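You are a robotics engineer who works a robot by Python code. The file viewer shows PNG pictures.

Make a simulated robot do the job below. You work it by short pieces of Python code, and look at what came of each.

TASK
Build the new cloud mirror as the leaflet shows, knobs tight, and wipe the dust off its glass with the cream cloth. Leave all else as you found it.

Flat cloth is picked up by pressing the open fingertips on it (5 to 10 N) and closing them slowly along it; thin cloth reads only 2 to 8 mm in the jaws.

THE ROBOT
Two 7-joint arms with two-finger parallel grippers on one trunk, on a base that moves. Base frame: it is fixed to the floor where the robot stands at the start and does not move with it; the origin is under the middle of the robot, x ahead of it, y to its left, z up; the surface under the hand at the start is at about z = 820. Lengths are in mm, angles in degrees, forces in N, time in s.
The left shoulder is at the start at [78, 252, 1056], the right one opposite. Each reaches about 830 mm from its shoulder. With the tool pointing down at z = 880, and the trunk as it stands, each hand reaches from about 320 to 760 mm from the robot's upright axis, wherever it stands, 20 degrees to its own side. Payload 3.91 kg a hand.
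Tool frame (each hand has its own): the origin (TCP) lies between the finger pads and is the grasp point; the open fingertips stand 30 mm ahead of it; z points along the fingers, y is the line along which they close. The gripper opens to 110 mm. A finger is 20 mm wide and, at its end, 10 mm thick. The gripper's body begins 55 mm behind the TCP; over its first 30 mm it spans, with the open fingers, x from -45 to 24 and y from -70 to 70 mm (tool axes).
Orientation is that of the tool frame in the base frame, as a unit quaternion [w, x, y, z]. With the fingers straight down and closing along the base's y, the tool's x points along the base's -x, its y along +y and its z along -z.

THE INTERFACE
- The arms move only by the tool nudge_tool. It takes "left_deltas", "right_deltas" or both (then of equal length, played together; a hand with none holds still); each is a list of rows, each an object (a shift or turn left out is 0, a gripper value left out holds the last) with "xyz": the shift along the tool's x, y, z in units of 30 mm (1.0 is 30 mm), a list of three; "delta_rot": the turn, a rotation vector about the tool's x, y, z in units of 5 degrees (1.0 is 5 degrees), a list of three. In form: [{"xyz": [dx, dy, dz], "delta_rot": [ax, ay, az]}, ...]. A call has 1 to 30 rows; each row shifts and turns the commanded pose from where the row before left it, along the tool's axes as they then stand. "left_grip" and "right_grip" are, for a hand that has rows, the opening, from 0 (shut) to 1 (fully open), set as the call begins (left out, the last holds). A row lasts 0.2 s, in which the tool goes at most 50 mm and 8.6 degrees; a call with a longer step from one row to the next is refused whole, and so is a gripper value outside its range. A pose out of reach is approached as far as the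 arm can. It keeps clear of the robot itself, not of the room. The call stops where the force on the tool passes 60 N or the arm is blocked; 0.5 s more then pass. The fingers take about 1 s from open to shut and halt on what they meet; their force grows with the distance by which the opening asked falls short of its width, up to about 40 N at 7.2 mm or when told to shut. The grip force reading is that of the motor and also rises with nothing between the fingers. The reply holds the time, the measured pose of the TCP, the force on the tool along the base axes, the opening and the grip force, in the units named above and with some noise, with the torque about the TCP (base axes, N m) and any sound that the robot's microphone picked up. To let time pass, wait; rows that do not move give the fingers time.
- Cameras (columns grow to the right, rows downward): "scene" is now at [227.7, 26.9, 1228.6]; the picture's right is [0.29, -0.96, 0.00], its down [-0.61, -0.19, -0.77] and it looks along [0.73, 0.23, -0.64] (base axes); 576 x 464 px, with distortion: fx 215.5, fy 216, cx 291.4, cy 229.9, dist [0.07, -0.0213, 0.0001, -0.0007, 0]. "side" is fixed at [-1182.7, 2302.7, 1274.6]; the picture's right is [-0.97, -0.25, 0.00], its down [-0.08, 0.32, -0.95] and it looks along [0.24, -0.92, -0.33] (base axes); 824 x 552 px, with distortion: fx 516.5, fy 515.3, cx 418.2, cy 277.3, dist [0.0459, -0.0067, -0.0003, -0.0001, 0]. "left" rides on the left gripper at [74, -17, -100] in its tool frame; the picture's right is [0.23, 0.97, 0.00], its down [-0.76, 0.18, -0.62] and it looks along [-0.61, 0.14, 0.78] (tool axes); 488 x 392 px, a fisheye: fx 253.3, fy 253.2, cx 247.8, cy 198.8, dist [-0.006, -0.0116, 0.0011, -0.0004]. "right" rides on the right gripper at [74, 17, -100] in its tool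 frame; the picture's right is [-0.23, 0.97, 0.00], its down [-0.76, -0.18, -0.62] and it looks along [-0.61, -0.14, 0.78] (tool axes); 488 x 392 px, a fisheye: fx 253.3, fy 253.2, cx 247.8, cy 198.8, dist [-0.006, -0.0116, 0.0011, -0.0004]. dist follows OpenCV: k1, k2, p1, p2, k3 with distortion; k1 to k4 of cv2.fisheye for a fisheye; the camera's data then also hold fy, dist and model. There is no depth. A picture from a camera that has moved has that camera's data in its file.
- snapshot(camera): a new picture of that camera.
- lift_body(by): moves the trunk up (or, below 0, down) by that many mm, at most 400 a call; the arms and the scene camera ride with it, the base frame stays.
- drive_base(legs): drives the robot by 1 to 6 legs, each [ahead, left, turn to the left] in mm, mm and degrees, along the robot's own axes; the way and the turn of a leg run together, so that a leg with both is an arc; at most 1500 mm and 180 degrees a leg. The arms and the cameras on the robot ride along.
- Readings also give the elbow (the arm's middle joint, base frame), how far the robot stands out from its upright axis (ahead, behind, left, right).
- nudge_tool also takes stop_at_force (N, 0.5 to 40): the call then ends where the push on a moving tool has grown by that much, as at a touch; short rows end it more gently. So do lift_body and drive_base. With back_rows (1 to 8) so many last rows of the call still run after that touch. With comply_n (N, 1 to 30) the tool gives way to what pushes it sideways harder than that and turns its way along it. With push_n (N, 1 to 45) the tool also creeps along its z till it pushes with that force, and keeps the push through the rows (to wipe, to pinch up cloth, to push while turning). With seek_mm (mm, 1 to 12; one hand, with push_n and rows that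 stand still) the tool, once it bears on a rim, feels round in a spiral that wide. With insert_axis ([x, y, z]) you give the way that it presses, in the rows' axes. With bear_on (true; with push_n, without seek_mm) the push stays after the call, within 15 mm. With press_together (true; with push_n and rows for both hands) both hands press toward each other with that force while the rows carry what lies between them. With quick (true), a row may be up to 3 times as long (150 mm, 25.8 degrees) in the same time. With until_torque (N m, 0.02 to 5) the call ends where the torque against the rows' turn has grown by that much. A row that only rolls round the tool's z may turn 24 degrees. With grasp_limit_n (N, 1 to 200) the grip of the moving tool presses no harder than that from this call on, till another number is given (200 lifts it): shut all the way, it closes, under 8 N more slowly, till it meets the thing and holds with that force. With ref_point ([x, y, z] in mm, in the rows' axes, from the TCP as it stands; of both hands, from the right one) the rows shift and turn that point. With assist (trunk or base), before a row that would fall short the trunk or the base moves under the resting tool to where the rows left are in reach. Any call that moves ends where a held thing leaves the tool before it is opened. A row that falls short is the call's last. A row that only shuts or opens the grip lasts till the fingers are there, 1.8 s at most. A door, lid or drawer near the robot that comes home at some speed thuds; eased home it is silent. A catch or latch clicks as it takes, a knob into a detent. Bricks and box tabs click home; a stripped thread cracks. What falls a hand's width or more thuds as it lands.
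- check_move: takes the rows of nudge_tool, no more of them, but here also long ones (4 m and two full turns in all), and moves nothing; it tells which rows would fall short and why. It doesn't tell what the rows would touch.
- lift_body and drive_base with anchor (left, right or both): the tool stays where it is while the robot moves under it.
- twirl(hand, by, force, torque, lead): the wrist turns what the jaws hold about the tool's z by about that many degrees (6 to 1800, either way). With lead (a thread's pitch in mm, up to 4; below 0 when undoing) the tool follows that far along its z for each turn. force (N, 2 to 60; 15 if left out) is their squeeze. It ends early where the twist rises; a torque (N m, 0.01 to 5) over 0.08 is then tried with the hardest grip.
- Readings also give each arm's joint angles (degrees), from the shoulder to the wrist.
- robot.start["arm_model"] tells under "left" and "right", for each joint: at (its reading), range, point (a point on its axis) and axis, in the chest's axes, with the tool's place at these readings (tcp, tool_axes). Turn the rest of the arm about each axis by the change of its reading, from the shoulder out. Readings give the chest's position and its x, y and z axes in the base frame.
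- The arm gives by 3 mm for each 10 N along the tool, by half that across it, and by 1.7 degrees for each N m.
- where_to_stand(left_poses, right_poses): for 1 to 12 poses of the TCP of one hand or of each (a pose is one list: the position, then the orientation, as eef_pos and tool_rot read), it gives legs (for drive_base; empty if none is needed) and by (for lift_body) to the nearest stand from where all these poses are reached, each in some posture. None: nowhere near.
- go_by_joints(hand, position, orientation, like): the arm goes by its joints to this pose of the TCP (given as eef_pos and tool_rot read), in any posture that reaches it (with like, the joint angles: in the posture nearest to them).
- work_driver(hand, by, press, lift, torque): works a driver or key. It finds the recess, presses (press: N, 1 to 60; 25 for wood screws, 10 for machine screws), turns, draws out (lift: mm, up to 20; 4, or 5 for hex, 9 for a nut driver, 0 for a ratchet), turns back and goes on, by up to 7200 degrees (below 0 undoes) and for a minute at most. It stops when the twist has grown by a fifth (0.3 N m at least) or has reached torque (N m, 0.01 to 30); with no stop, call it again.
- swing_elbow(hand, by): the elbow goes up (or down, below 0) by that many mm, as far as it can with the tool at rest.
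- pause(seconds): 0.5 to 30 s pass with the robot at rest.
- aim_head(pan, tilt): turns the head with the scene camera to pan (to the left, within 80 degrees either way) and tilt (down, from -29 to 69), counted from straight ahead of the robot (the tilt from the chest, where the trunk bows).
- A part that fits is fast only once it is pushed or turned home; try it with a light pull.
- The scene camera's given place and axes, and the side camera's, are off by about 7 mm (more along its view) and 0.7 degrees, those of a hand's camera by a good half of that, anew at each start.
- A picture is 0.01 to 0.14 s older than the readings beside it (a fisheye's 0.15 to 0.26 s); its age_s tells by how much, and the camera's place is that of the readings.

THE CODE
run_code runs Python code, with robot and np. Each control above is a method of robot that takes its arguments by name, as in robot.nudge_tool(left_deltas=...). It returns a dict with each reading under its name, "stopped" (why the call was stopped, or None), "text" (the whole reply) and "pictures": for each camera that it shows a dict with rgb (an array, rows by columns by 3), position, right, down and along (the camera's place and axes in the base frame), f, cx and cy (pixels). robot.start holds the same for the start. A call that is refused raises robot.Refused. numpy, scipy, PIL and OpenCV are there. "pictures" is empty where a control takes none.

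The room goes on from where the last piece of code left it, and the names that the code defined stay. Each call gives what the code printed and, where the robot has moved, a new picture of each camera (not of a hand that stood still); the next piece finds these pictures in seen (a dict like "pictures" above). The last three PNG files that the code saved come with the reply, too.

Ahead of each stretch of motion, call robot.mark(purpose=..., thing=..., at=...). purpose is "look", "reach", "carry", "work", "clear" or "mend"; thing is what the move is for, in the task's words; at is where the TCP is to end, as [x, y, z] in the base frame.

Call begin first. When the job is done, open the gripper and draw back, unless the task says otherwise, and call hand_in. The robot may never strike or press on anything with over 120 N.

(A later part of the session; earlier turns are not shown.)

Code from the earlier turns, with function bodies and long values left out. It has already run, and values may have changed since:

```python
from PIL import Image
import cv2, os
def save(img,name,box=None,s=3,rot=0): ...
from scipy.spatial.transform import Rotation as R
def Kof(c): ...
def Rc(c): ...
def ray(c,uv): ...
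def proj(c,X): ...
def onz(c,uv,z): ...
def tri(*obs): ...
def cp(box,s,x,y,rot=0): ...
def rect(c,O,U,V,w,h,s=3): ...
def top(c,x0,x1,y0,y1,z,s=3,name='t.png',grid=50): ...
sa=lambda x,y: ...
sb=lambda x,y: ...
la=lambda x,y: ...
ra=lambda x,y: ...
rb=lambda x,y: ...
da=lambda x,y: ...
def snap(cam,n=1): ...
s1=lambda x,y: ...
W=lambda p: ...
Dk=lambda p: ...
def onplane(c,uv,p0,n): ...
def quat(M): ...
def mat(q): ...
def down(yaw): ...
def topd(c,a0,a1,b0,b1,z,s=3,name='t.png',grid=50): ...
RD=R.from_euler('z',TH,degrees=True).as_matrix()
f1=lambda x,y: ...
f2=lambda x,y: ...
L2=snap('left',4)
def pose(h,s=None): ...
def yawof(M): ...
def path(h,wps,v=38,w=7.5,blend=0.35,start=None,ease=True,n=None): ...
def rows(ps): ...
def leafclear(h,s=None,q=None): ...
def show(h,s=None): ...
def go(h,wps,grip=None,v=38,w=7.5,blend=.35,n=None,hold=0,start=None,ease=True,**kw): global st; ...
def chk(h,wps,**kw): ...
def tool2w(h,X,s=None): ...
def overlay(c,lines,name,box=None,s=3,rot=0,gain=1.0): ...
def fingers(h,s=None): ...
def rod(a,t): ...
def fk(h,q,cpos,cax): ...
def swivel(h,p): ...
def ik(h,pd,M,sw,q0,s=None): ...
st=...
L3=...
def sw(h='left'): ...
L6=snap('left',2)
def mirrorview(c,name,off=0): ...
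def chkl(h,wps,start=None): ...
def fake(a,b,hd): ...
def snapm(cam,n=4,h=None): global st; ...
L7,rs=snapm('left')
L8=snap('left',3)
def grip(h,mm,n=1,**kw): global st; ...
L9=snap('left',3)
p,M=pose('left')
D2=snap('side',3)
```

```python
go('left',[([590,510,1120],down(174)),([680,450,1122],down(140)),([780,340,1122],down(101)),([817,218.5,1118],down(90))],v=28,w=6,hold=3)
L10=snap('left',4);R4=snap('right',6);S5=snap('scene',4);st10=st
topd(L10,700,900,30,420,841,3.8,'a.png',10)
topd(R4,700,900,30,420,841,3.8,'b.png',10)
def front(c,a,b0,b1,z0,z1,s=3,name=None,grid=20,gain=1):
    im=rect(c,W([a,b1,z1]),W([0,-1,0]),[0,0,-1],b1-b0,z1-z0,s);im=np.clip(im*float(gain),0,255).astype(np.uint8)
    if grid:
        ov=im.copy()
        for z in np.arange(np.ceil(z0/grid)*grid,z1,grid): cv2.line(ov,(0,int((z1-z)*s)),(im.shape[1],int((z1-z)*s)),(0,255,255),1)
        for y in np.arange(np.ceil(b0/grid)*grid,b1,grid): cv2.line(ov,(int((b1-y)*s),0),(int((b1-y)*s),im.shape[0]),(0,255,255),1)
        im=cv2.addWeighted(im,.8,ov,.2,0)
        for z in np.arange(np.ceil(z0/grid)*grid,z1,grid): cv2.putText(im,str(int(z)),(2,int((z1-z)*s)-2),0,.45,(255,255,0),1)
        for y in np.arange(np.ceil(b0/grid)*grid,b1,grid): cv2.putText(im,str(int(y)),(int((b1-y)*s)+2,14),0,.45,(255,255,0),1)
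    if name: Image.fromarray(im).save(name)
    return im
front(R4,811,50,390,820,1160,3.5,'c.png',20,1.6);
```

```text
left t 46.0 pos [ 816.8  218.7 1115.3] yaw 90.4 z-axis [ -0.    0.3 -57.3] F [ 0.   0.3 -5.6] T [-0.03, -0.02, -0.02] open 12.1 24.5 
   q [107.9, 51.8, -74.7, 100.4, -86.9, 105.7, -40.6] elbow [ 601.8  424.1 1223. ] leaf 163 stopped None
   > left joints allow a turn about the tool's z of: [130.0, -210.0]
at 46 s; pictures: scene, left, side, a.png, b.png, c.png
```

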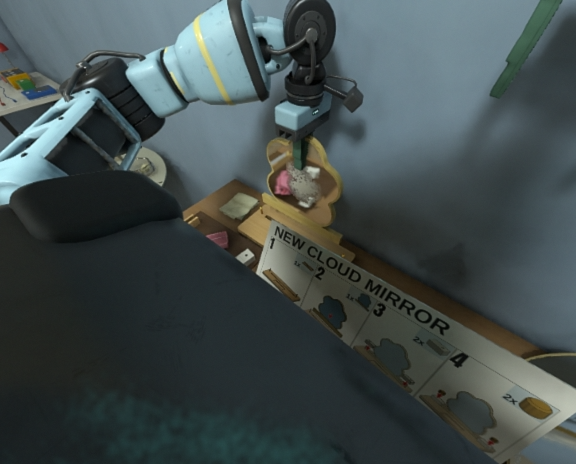

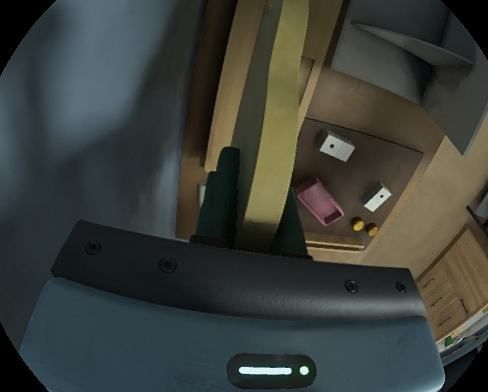

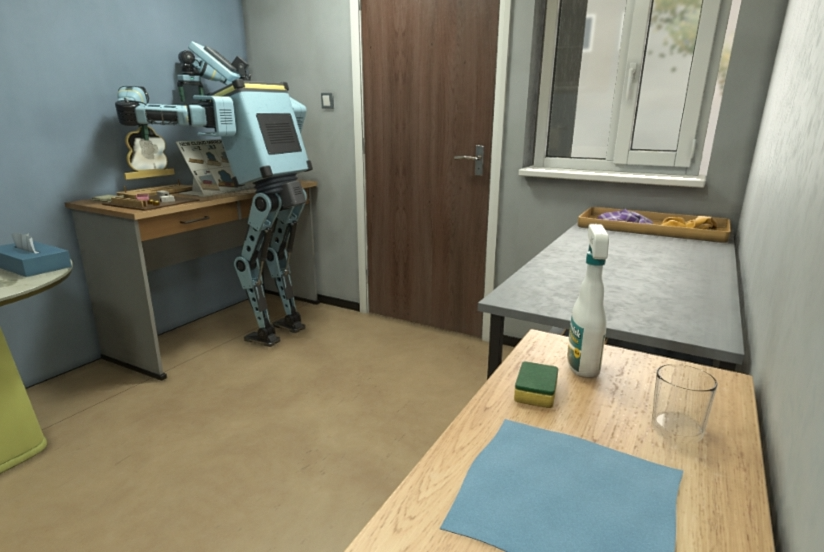

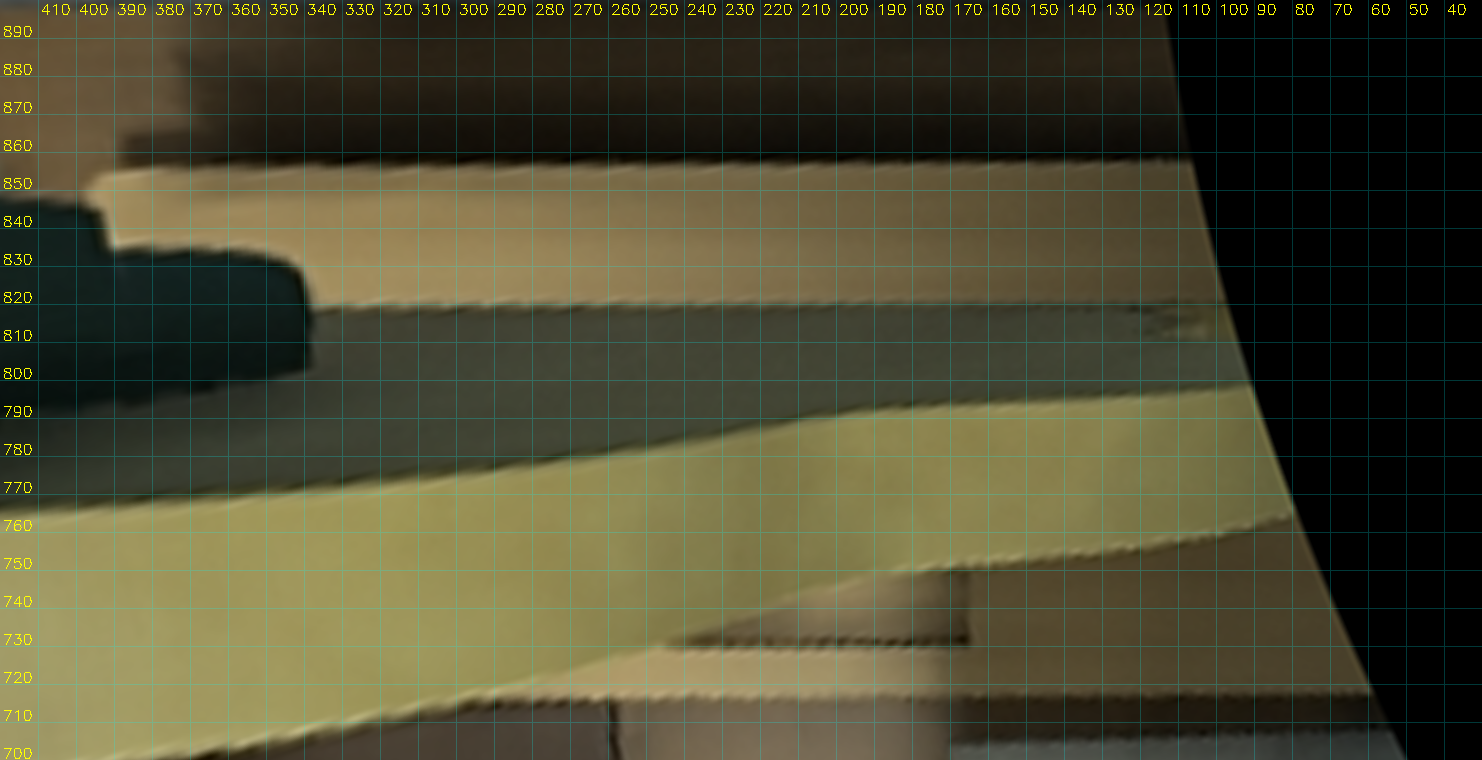

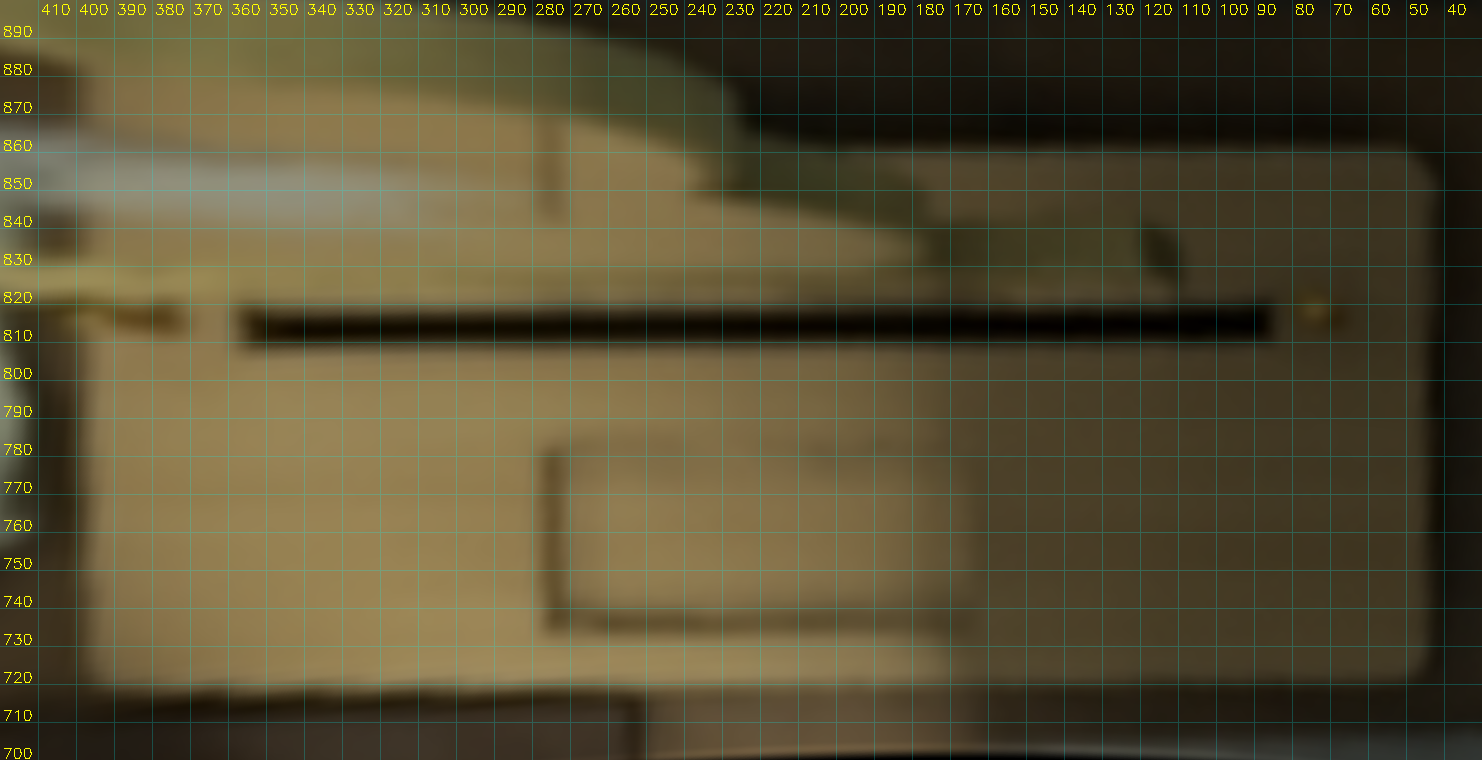

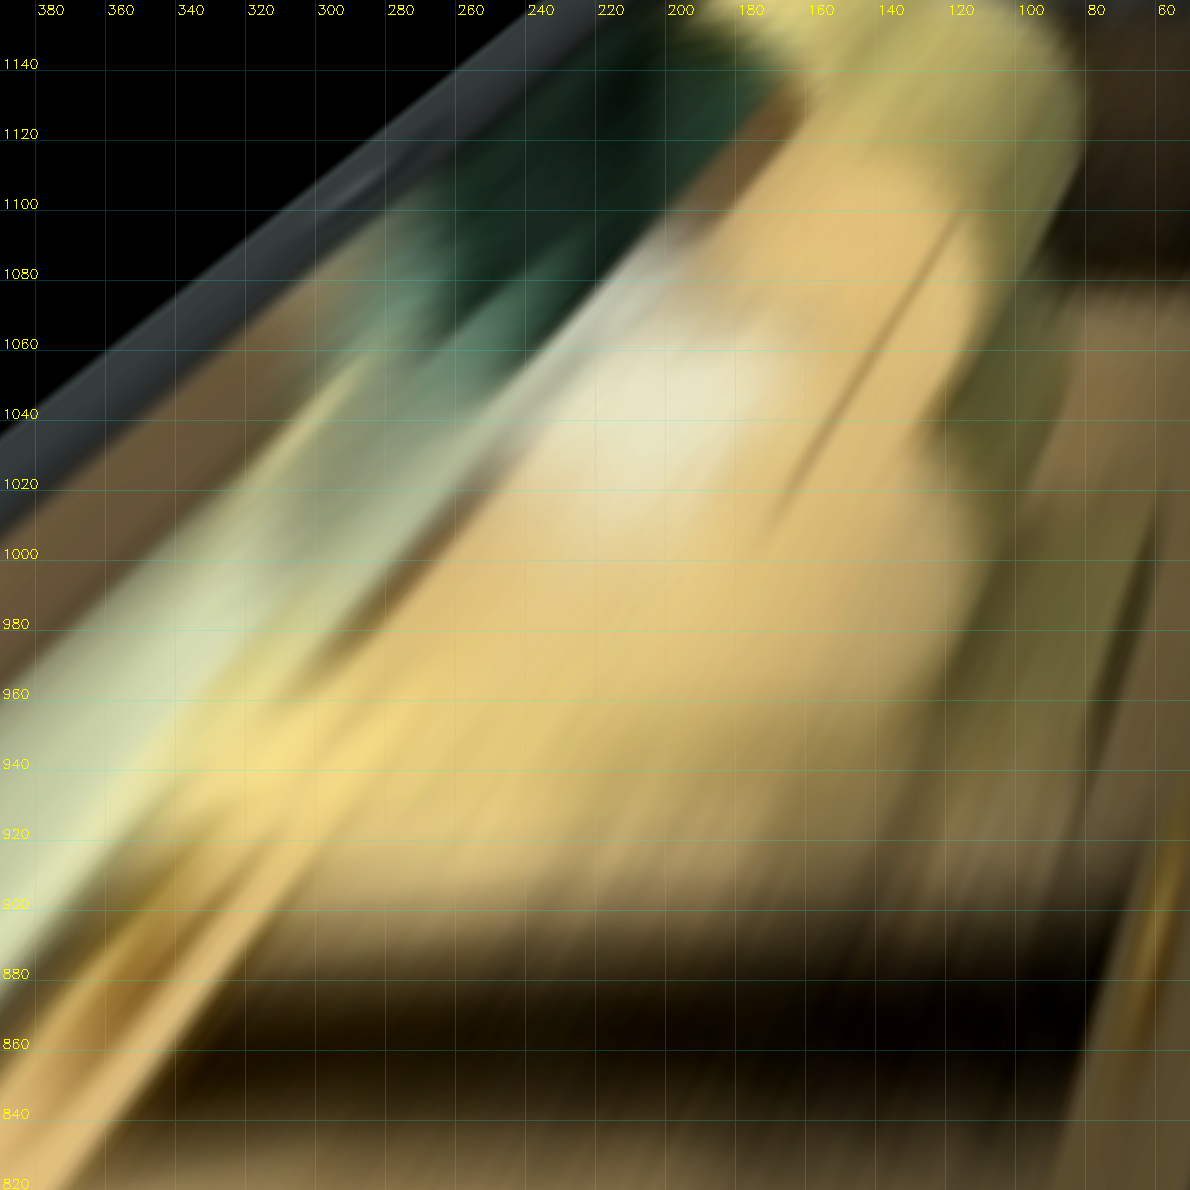

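```python
p,M=pose('left')
go('left',[(p+[-4.2,-3,-15],down(90.4)),(p+[-4.2,-3,-51],down(90.4))],v=12,hold=3)
L11=snap('left',5);R5=snap('right',8);S6=snap('scene',4);st11=st
def gain(c,g): d=dict(c);d['rgb']=np.clip(c['rgb']*float(g),0,255).astype(np.uint8);return d
Image.fromarray(np.vstack([topd(gain(L11,1.5),780,870,50,410,841,4.2,None,10),topd(gain(R5,1.7),780,870,50,410,841,4.2,None,10),topd(gain(R4,1.7),780,870,50,410,841,4.2,None,10)])).save('a.png')
save(S6['rgb'],'b.png',(230,140,380,280),8)
```

```text
left t 47.9 pos [ 813.2  216.1 1066.7] yaw 90.4 z-axis [ -0.1  -0.3 -57.3] F [-0.2 -0.8 -4. ] T [0.0, 0.03, -0.01] open 12.1 24.1 
   q [102.5, 53.4, -76.1, 103.4, -90.4, 100.2, -39.9] elbow [ 593.7  427.8 1201.7] leaf 132 stopped None
   > left joints allow a turn about the tool's z of: [130.0, -210.0]
at 48 s; pictures: scene, left, side, a.png, b.png
```

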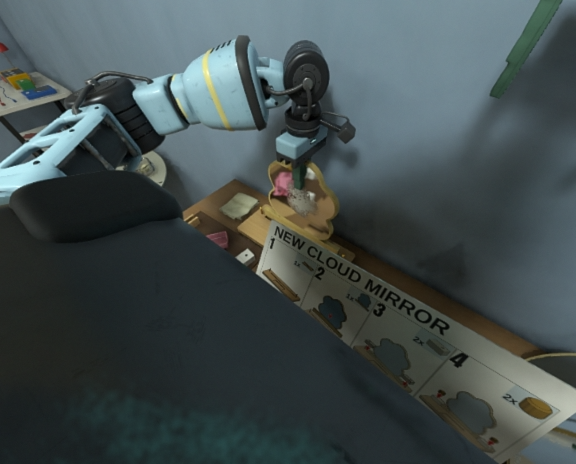

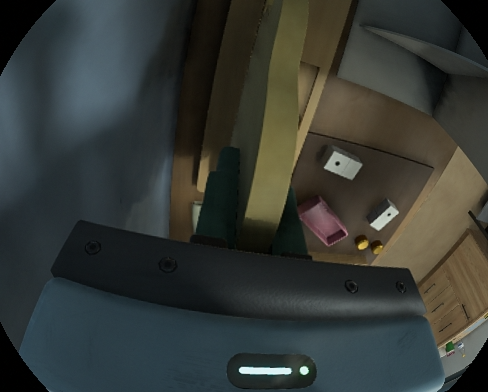

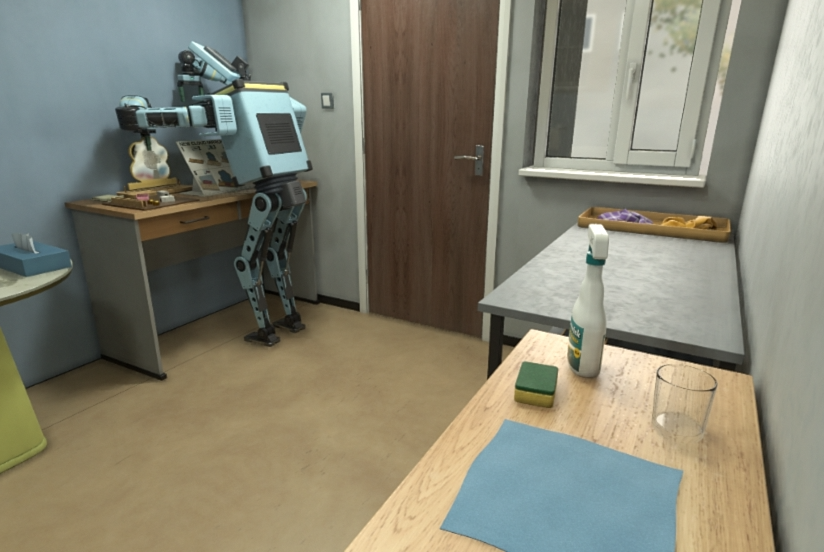

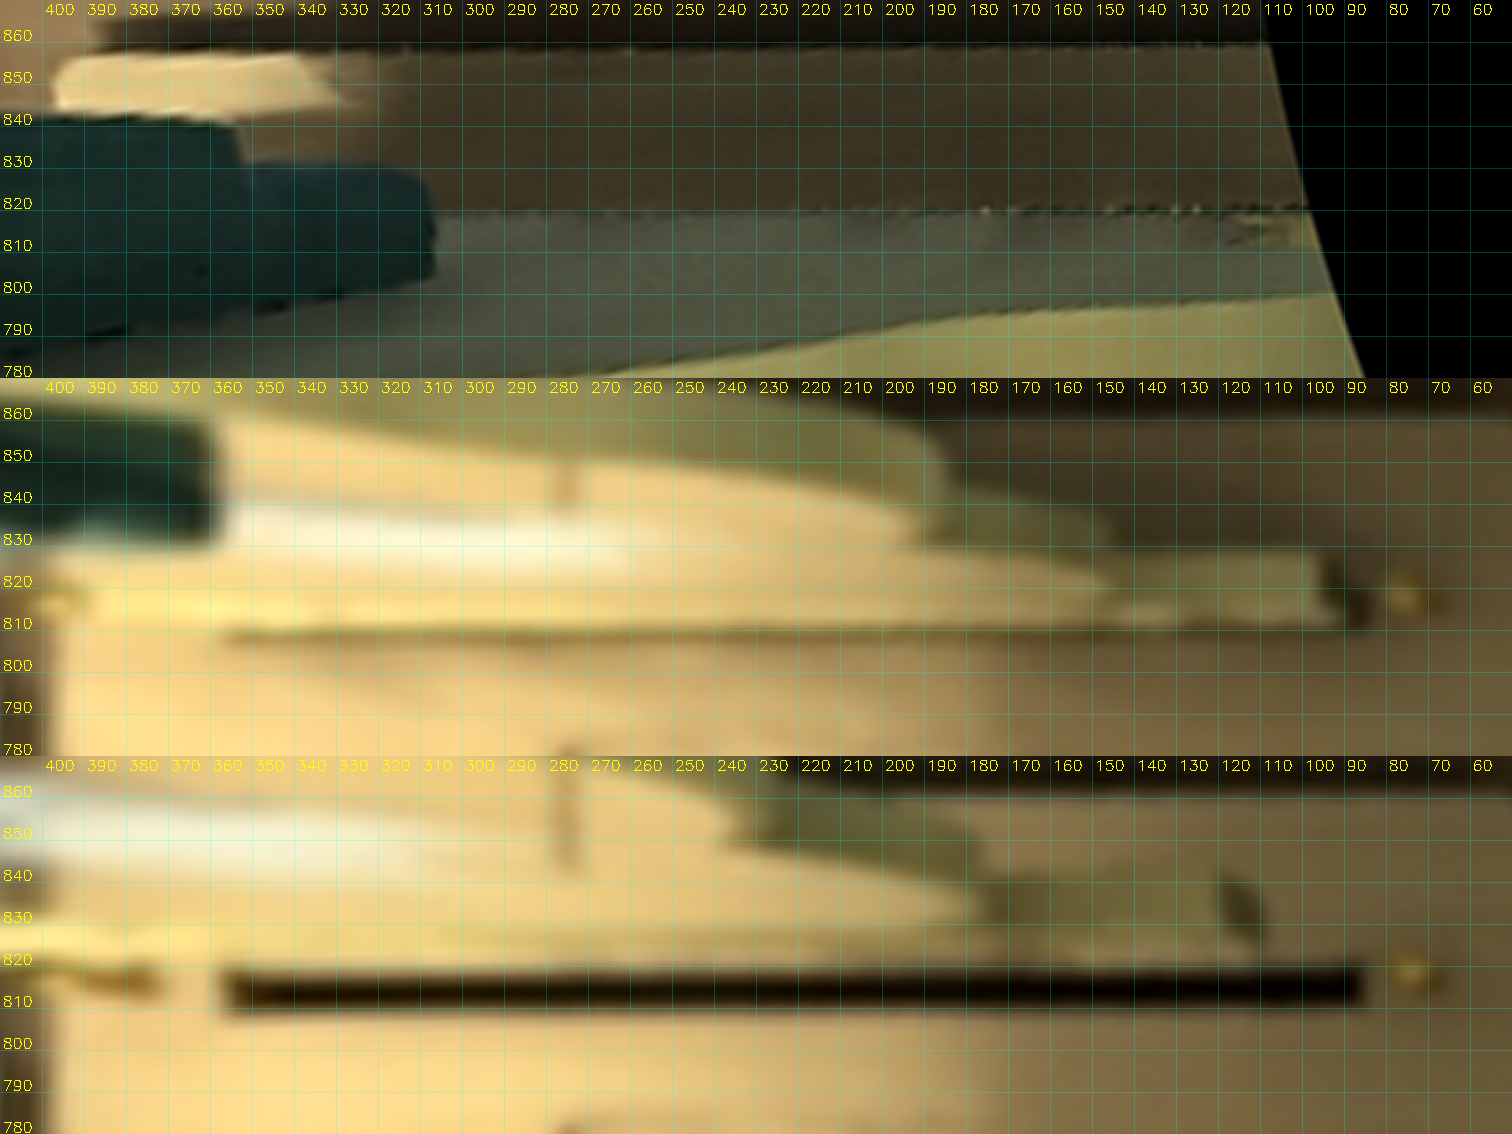

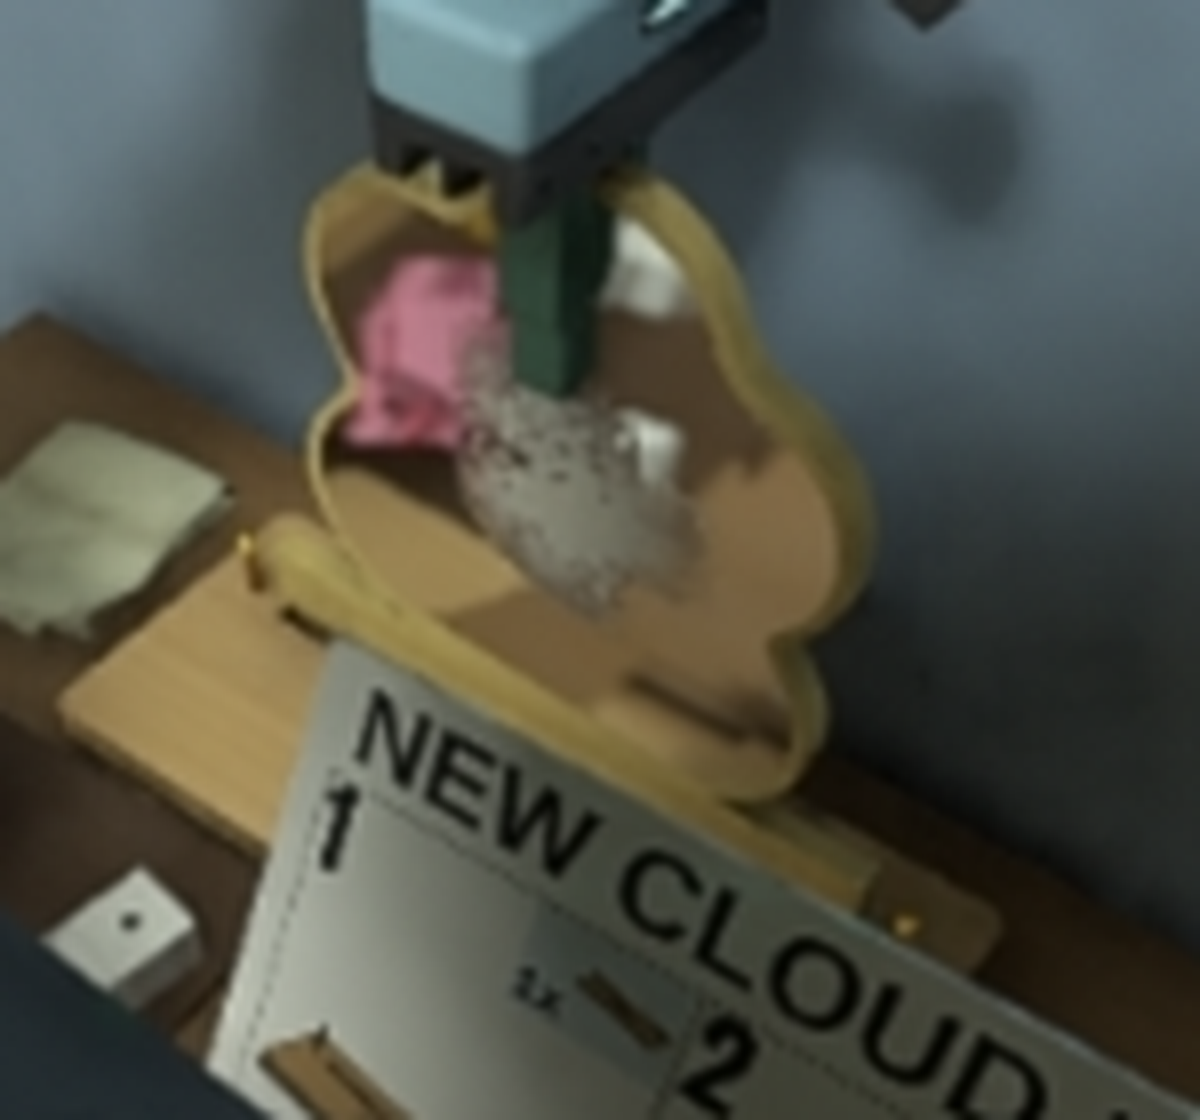

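```python
def rel(h,d,rot=None,**kw):
    p,M=pose(h)
    N=M if rot is None else R.from_rotvec(W(rot),degrees=True).as_matrix()@M
    return go(h,[(p+np.array(d,float),N)],**kw)
rel('left',[0,0.5,-32],v=2.5,ease=False,stop_at_force=5)
```

```text
left t 49.8 pos [ 813.8  215.8 1054.1] yaw 90.4 z-axis [  0.   -0.2 -57.3] F [-0.1  0.2  1.9] T [0.0, 0.04, -0.04] open 12.0 40.2 
   q [101.2, 53.5, -76.5, 103.6, -91.5, 99.0, -40.0] elbow [ 595.9  429.6 1192. ] leaf 126 stopped stopped in row 7 (left hand): the force on the tool changed by as much as was asked; the commanded pose now lies on the row's line, as far along as the tool got
   > left joints allow a turn about the tool's z of: [130.0, -210.0]
   > stopped in row 7 (left hand): the force on the tool changed by as much as was asked; the commanded pose now lies on the row's line, as far along as the tool got
at 50 s; pictures: scene, left, side
```

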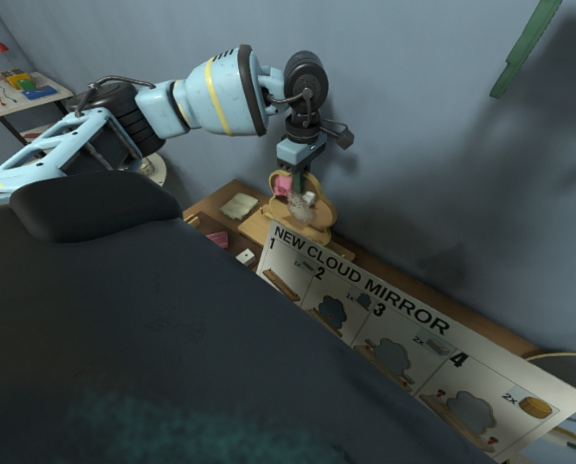

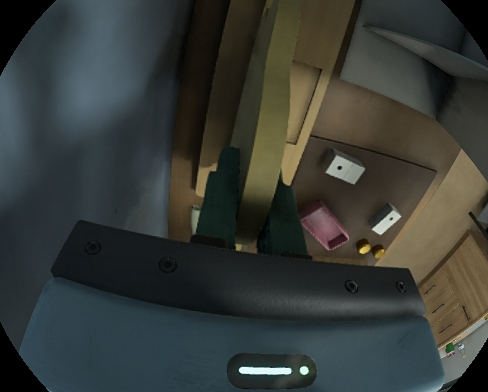

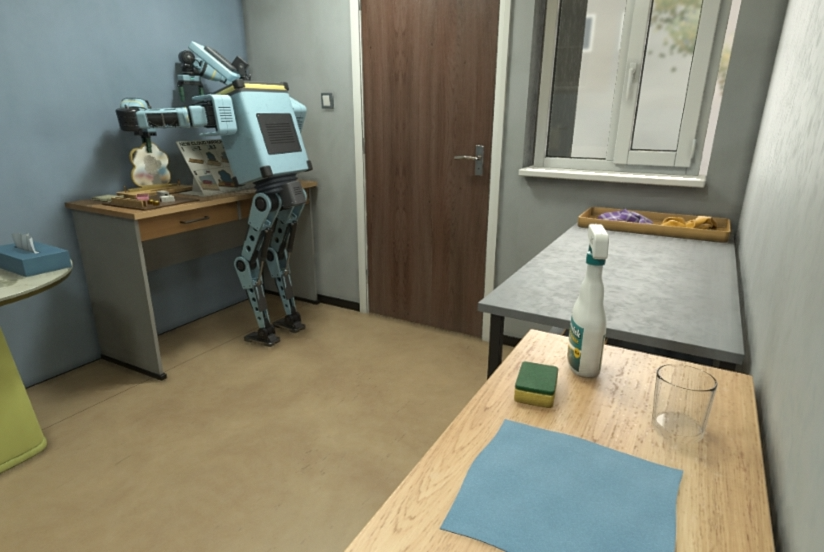

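```python
print(st['text'])
L12=snap('left',4);R6=snap('right',8);S7=snap('scene',4);D3=snap('side',4);st12=st
Image.fromarray(np.vstack([topd(gain(L12,1.5),780,870,50,410,841,4.2,None,10),topd(gain(R6,1.5),780,870,50,410,841,4.2,None,10)])).save('a.png')
save(S7['rgb'],'b.png',(230,140,380,280),8)
save(D3['rgb'],'c.png',(95,120,215,215),9)
```

```text
time: 49.8
left_eef_pos: [841.8, 12.5, 1054.1]
left_tool_rot: [-0.001, -0.618, 0.786, -0.001]
left_force: [-0.1, 0.2, 1.9]
left_torque: [0.01, 0.04, -0.04]
left_opening: 12.0
left_grasp_force: 40.2
left_joint angles: [101.2, 53.5, -76.5, 103.6, -91.5, 99.0, -40.0]
left_elbow: [682.1, 272.7, 1192.0]
right_eef_pos: [768.8, -285.2, 1304.8]
right_tool_rot: [0.001, 0.121, 0.993, -0.001]
right_force: [-0.8, -0.3, -0.3]
right_torque: [-0.01, -0.01, -0.01]
right_opening: 110.1
right_grasp_force: 0.1
right_joint angles: [131.5, 5.5, -74.8, 64.2, -74.4, 115.1, -114.6]
right_elbow: [573.7, -482.2, 1357.4]
left joints allow a turn about the tool's z of: [130.0, -210.0]
trunk travel left (down, up): [-469.0, 46.0]
robot x, y, heading: [305.5, -151.4, -14.2]
stands out: [534.0, 280.0, 575.0, 330.0]
chest position: [324.7, -156.7, 1219.3]
chest axes: [[0.9252, -0.2327, -0.2997], [0.2439, 0.9698, -0.0001], [0.2907, -0.073, 0.954]]
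head pan, tilt: [37.9, 50.1]
stopped in row 7 (left hand): the force on the tool changed by as much as was asked; the commanded pose now lies on the row's line, as far along as the tool got
at 50 s; pictures: a.png, b.png, c.png
```

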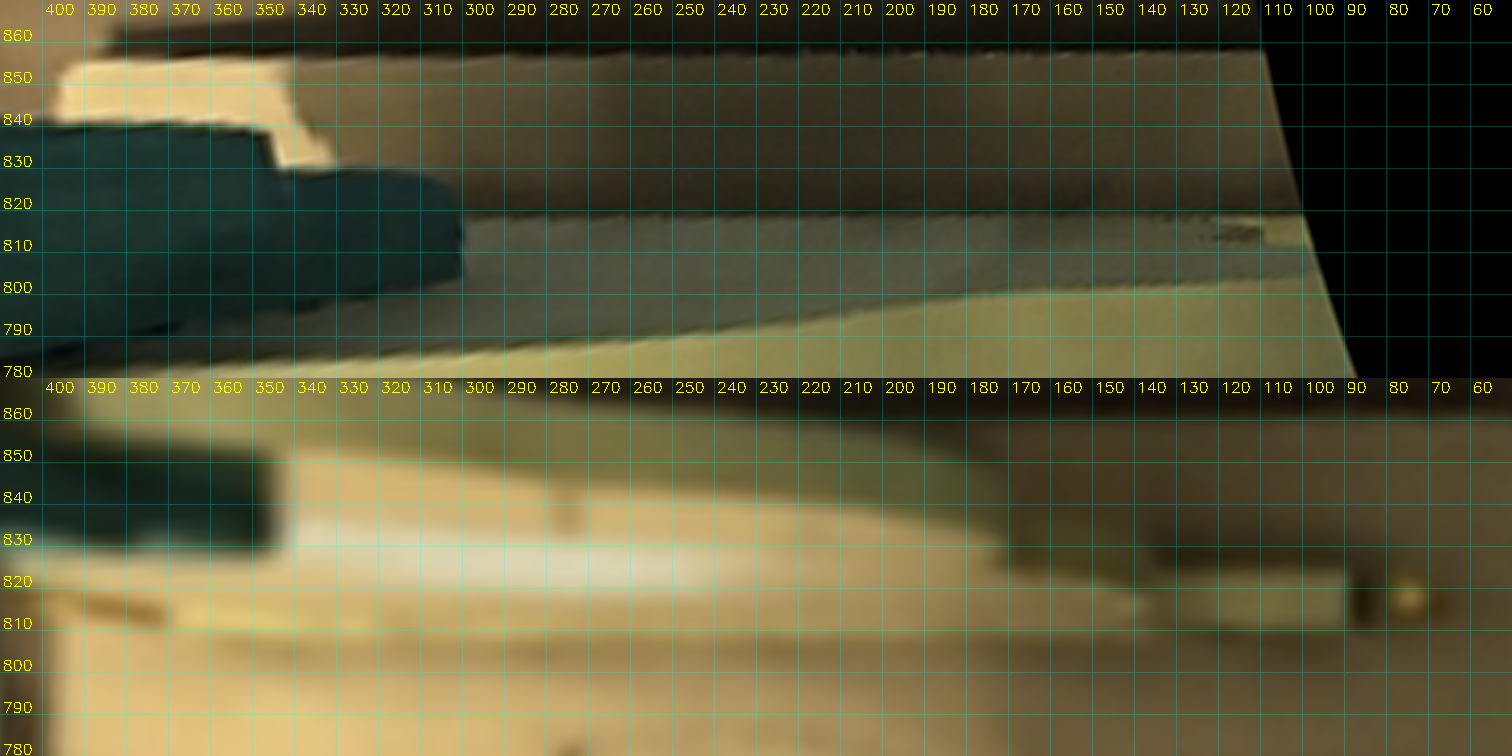

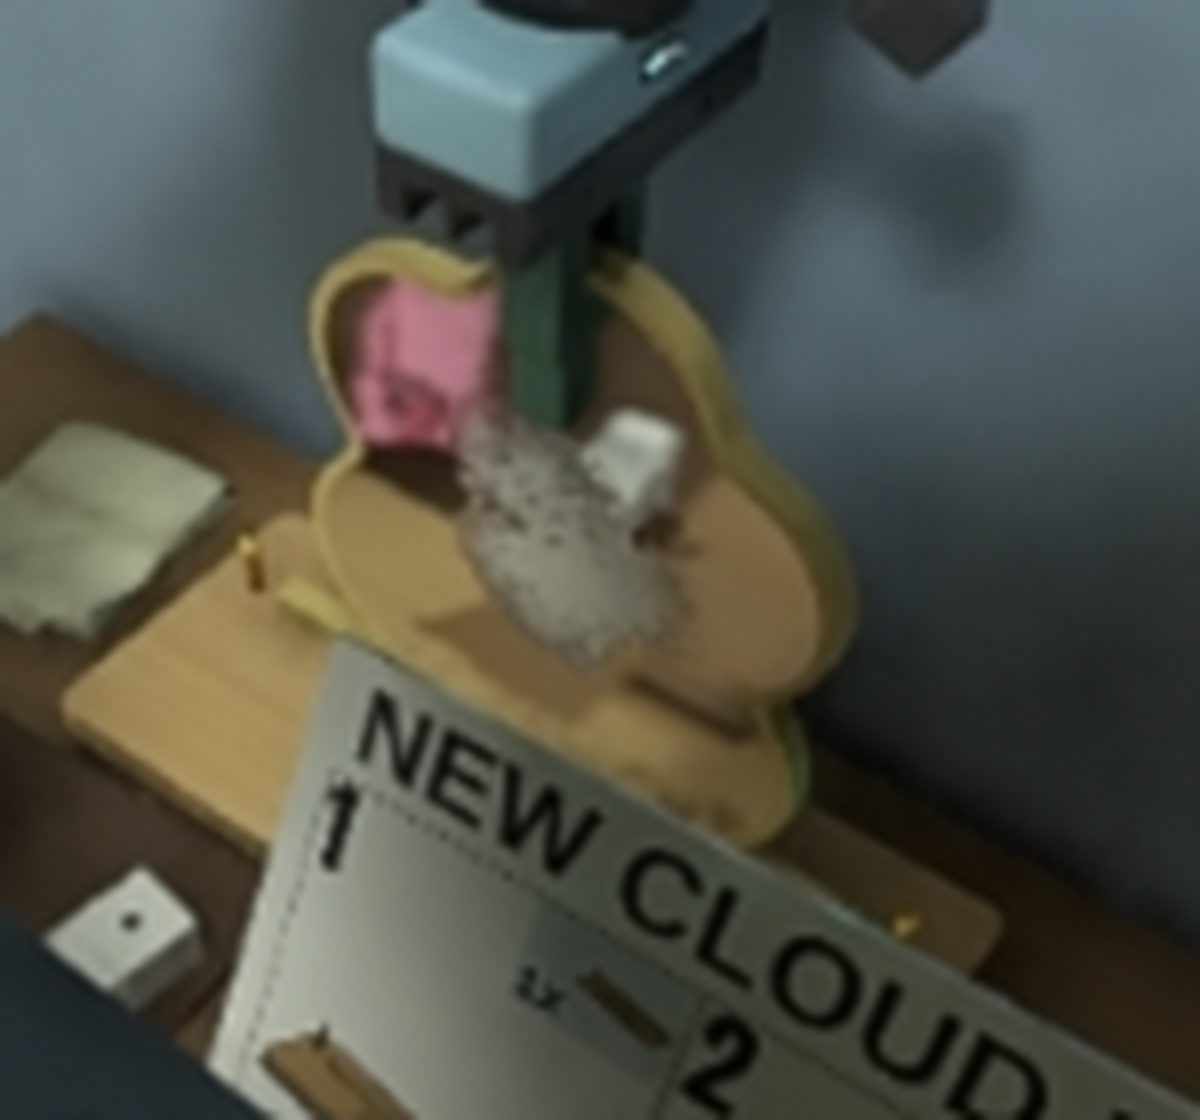

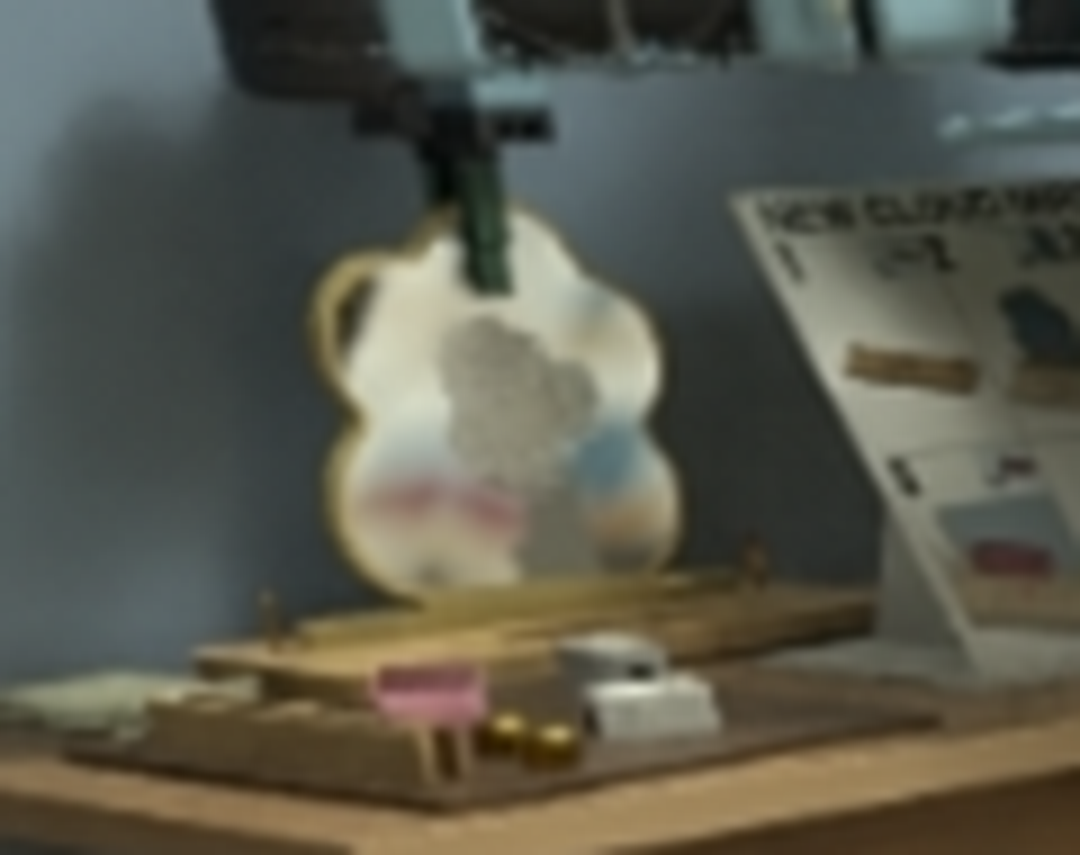

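```python
for (u,v) in [((355,388),(360,450)),((775,645),(757,708))]:
    A=Dk(onplane(S6,cp((230,140,380,280),8,*u),W([808,0,0]),W([1,0,0])));B=Dk(onplane(S7,cp((230,140,380,280),8,*v),W([808,0,0]),W([1,0,0])));print(A,B,B-A)
robot.mark(purpose='work',thing='cloud mirror',at=st['left_eef_pos'])
rel('left',[0,0,-8],v=1.5,ease=False,stop_at_force=12)
S7=snap('scene',5);front(S7,807,50,390,820,1100,4,'a.png',20,1.3);
```

```text
[ 808.   301.4 1001.8] [808.  301.8 974. ] [  0.    0.4 -27.8]
[808.  130.6 986.1] [808.  133.  954.2] [ -0.    2.4 -31.9]
left t 51.6 pos [ 814.1  215.9 1054.1] yaw 90.4 z-axis [ -0.1  -0.1 -57.3] F [-0.  -1.  -3.3] T [0.01, 0.02, 0.04] open 12.0 40.2 
   q [101.2, 53.5, -76.3, 103.5, -91.5, 99.1, -40.0] elbow [ 593.   428.1 1196.1] leaf 127 stopped stopped in row 6 (left hand): the force on the tool changed by as much as was asked; the commanded pose now lies on the row's line, as far along as the tool got
   > left joints allow a turn about the tool's z of: [130.0, -210.0]
   > stopped in row 6 (left hand): the force on the tool changed by as much as was asked; the commanded pose now lies on the row's line, as far along as the tool got
at 52 s; pictures: scene, side, a.png
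```

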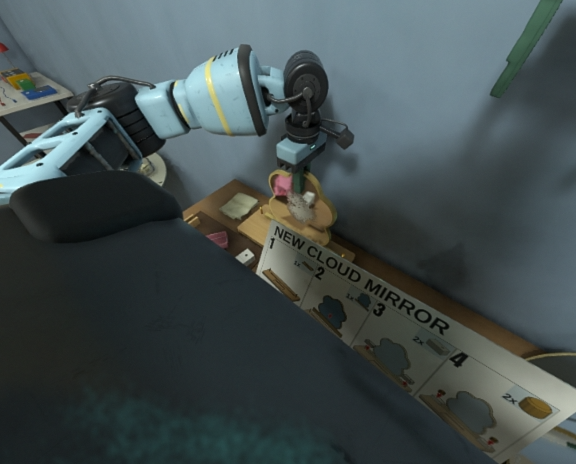

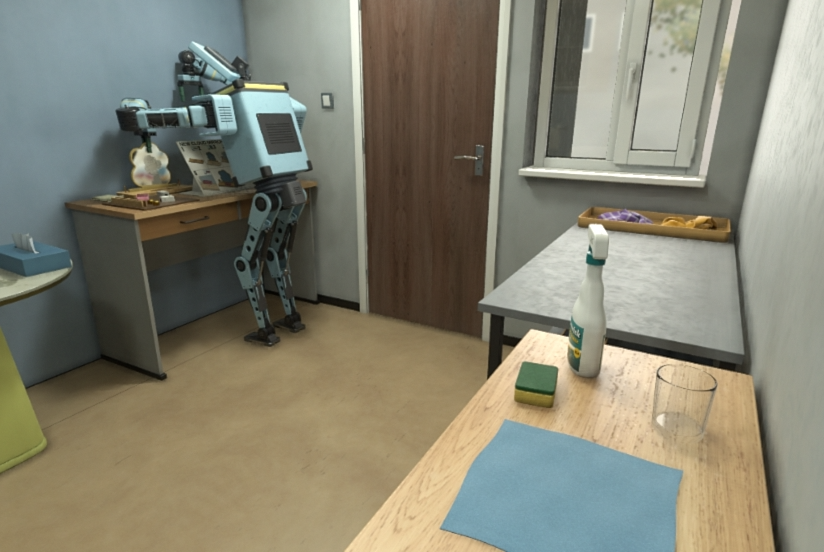

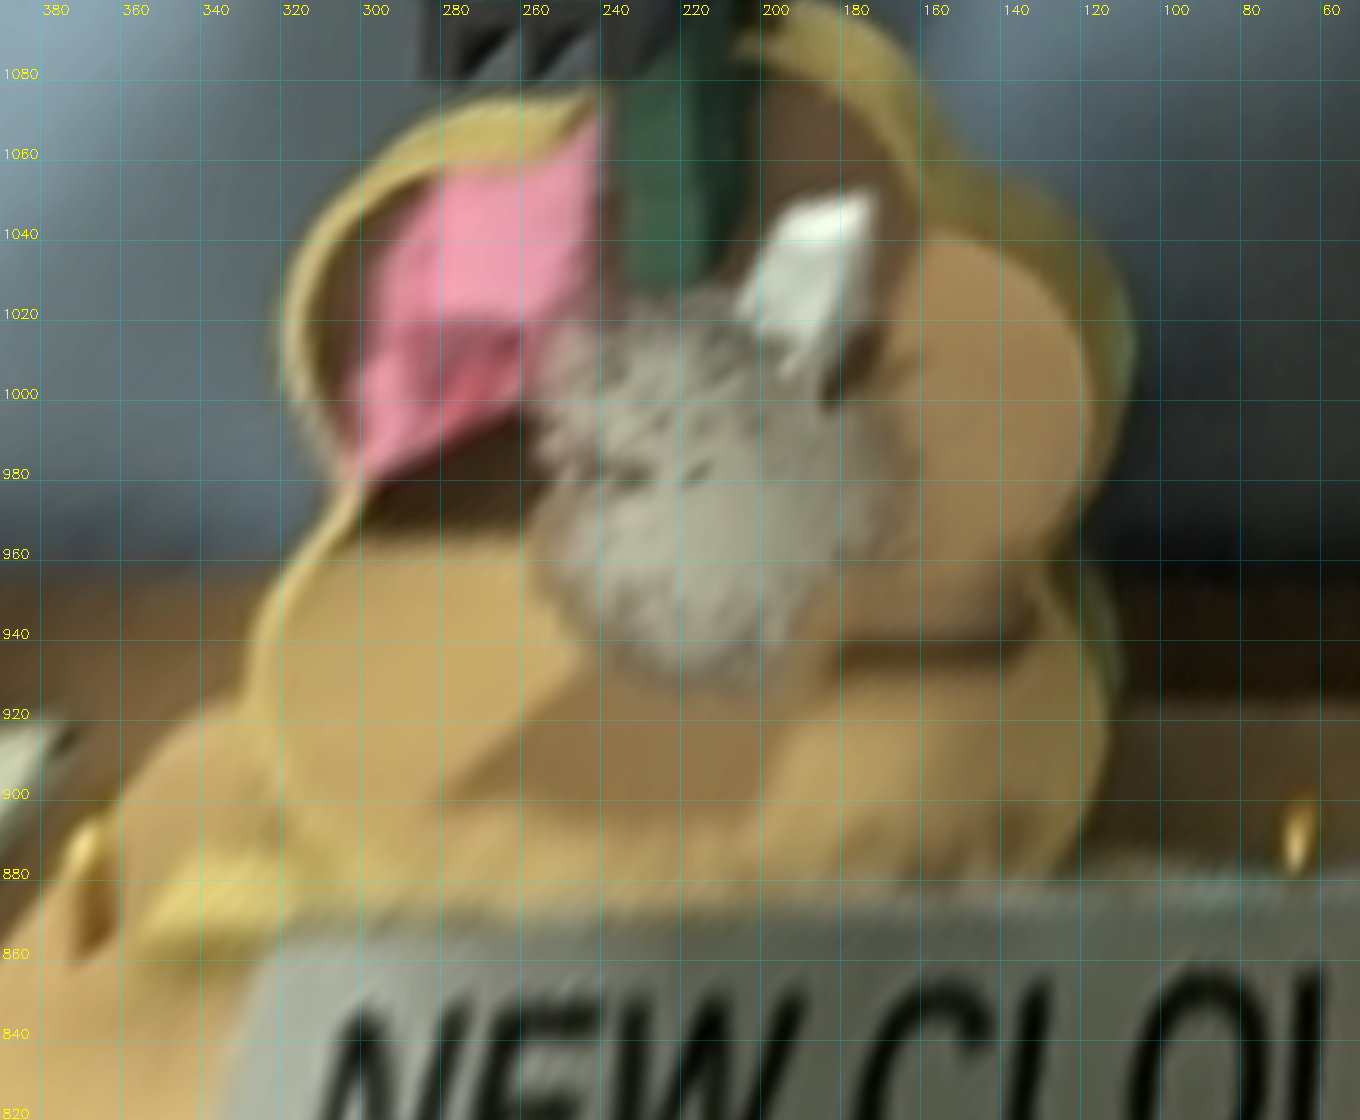

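```python
from scipy.spatial import cKDTree
from matplotlib.path import Path as _P
```

```text
Traceback (most recent call last):
  File "code34", line 3, in <module>
    from matplotlib.path import Path as _P
ModuleNotFoundError: No module named 'matplotlib'
at 52 s; pictures: none, as the robot has not moved
```

```python
from scipy.spatial import cKDTree
outl=np.array([[300,853],[320,880],[329,912],[322,940],[303,958],[316,980],[322,1003],[312,1028],[285,1044],[250,1045],[232,1064],[205,1071],[178,1060],[158,1030],[130,1018],[114,995],[113,970],[128,940],[114,915],[112,893],[122,868],[140,853]],np.float32)
gb,gz=np.meshgrid(np.arange(110,332,3.),np.arange(853,1074,3.))
ins=np.array([cv2.pointPolygonTest(outl,(float(b),float(z)),False)>=0 for b,z in zip(gb.ravel(),gz.ravel())])
mp=np.c_[gb.ravel(),gz.ravel()][ins]
MIR=cKDTree(np.vstack([np.c_[np.full(len(mp),a),mp] for a in (807,813,819)]))
u,v=[x.ravel()[:,None] for x in np.meshgrid(np.linspace(0,1,90),np.linspace(0,1,70))]
lf=np.array([513,163,820.])+u*np.array([13,-421,0.])+v*np.array([147,7,268.])
br=[np.array([530,b,820.])*(1-v)*(1-u)+np.array([700,b,820.])*(1-v)*u+v*np.array([632,b,1030.]) for b in (88,-155)]
LEAF=cKDTree(np.vstack([lf]+br))
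def boxpts(x0,x1,y0,y1,z0,z1,d=5):
    g=np.stack(np.meshgrid(*[np.linspace(a,b,max(2,int((b-a)/d)+1)) for a,b in ((x0,x1),(y0,y1),(z0,z1))],indexing='ij'),-1)
    m=np.ones(g.shape[:3],bool);m[1:-1,1:-1,1:-1]=False;return g[m]
def sph(c,r,n=200):
    i=np.arange(n)+.5;ph=np.arccos(1-2*i/n);th=np.pi*(1+5**.5)*i
    return np.array(c)+r*np.c_[np.cos(th)*np.sin(ph),np.sin(th)*np.sin(ph),np.cos(ph)]
th=np.linspace(0,2*np.pi,40)
BODY=np.vstack([boxpts(-24,24,-62,62,-110,-58),boxpts(-45,-24,-22,22,-112,-66)]+[np.c_[42*np.cos(th),42*np.sin(th),np.full(40,z)] for z in (-112,-128,-145)]+[sph([82,-19,-108],24),sph([0,0,-190],58,400)])
def handclear(p,M,o=40,extra=None):
    X=np.vstack([BODY,boxpts(-10,10,o/2,o/2+14,-58,30),boxpts(-10,10,-o/2-14,-o/2,-58,30)]+([extra] if extra is not None else []))
    X=X@(RD.T@M).T+p
    return np.array([MIR.query(X)[0].min(),LEAF.query(X)[0].min(),905-X[:,0].max(),X[:,2].min()])
def pathclear(h,wps,o=40,extra=None,**kw):
    ps=path(h,wps,**kw);C=np.array([handclear(p,M,o,extra) for p,M in ps]);print('rows',len(ps)-1,'\n mirror',C[:,0].round().astype(int).tolist(),'\n leaflet',int(C[:,1].min()),'wall',int(C[:,2].min()),'lowest',int(C[:,3].min()))
def tl(yaw,tilt): return down(yaw)@R.from_euler('y',-tilt,degrees=True).as_matrix()   # top of the hand leans toward its camera side
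def tcp(G,M,d=20): return np.array(G,float)-d*(RD.T@M[:,2])
print(RD.T@tl(180,12)[:,2], RD.T@tl(180,12)[:,0])
MB=tl(172.5,12)
w1=[([812,216,1112],down(90.4)),([745,262,1110],tl(125,5)),([690,288,1010],tl(160,10)),(tcp([657,288,895],MB),MB)]
pathclear('left',w1,o=56)
ML=tl(270.3,12)
chkl('left',w1+[(tcp([657,288,839],MB),MB),(tcp([660,292,900],MB),MB),(tcp([740,385,930],tl(235,12)),tl(235,12)),(tcp([813,372,920],ML),ML),(tcp([813,372,857],ML),ML)])
```

```text
[-0.2  0.  -1. ] [ 1.  -0.  -0.2]
rows 15 
 mirror [21, 22, 21, 17, 17, 24, 37, 37, 41, 54, 54, 40, 30, 8, 13, 18] 
 leaflet 57 wall 28 lowest 883
every row is in reach
at 52 s; pictures: scene, side
```

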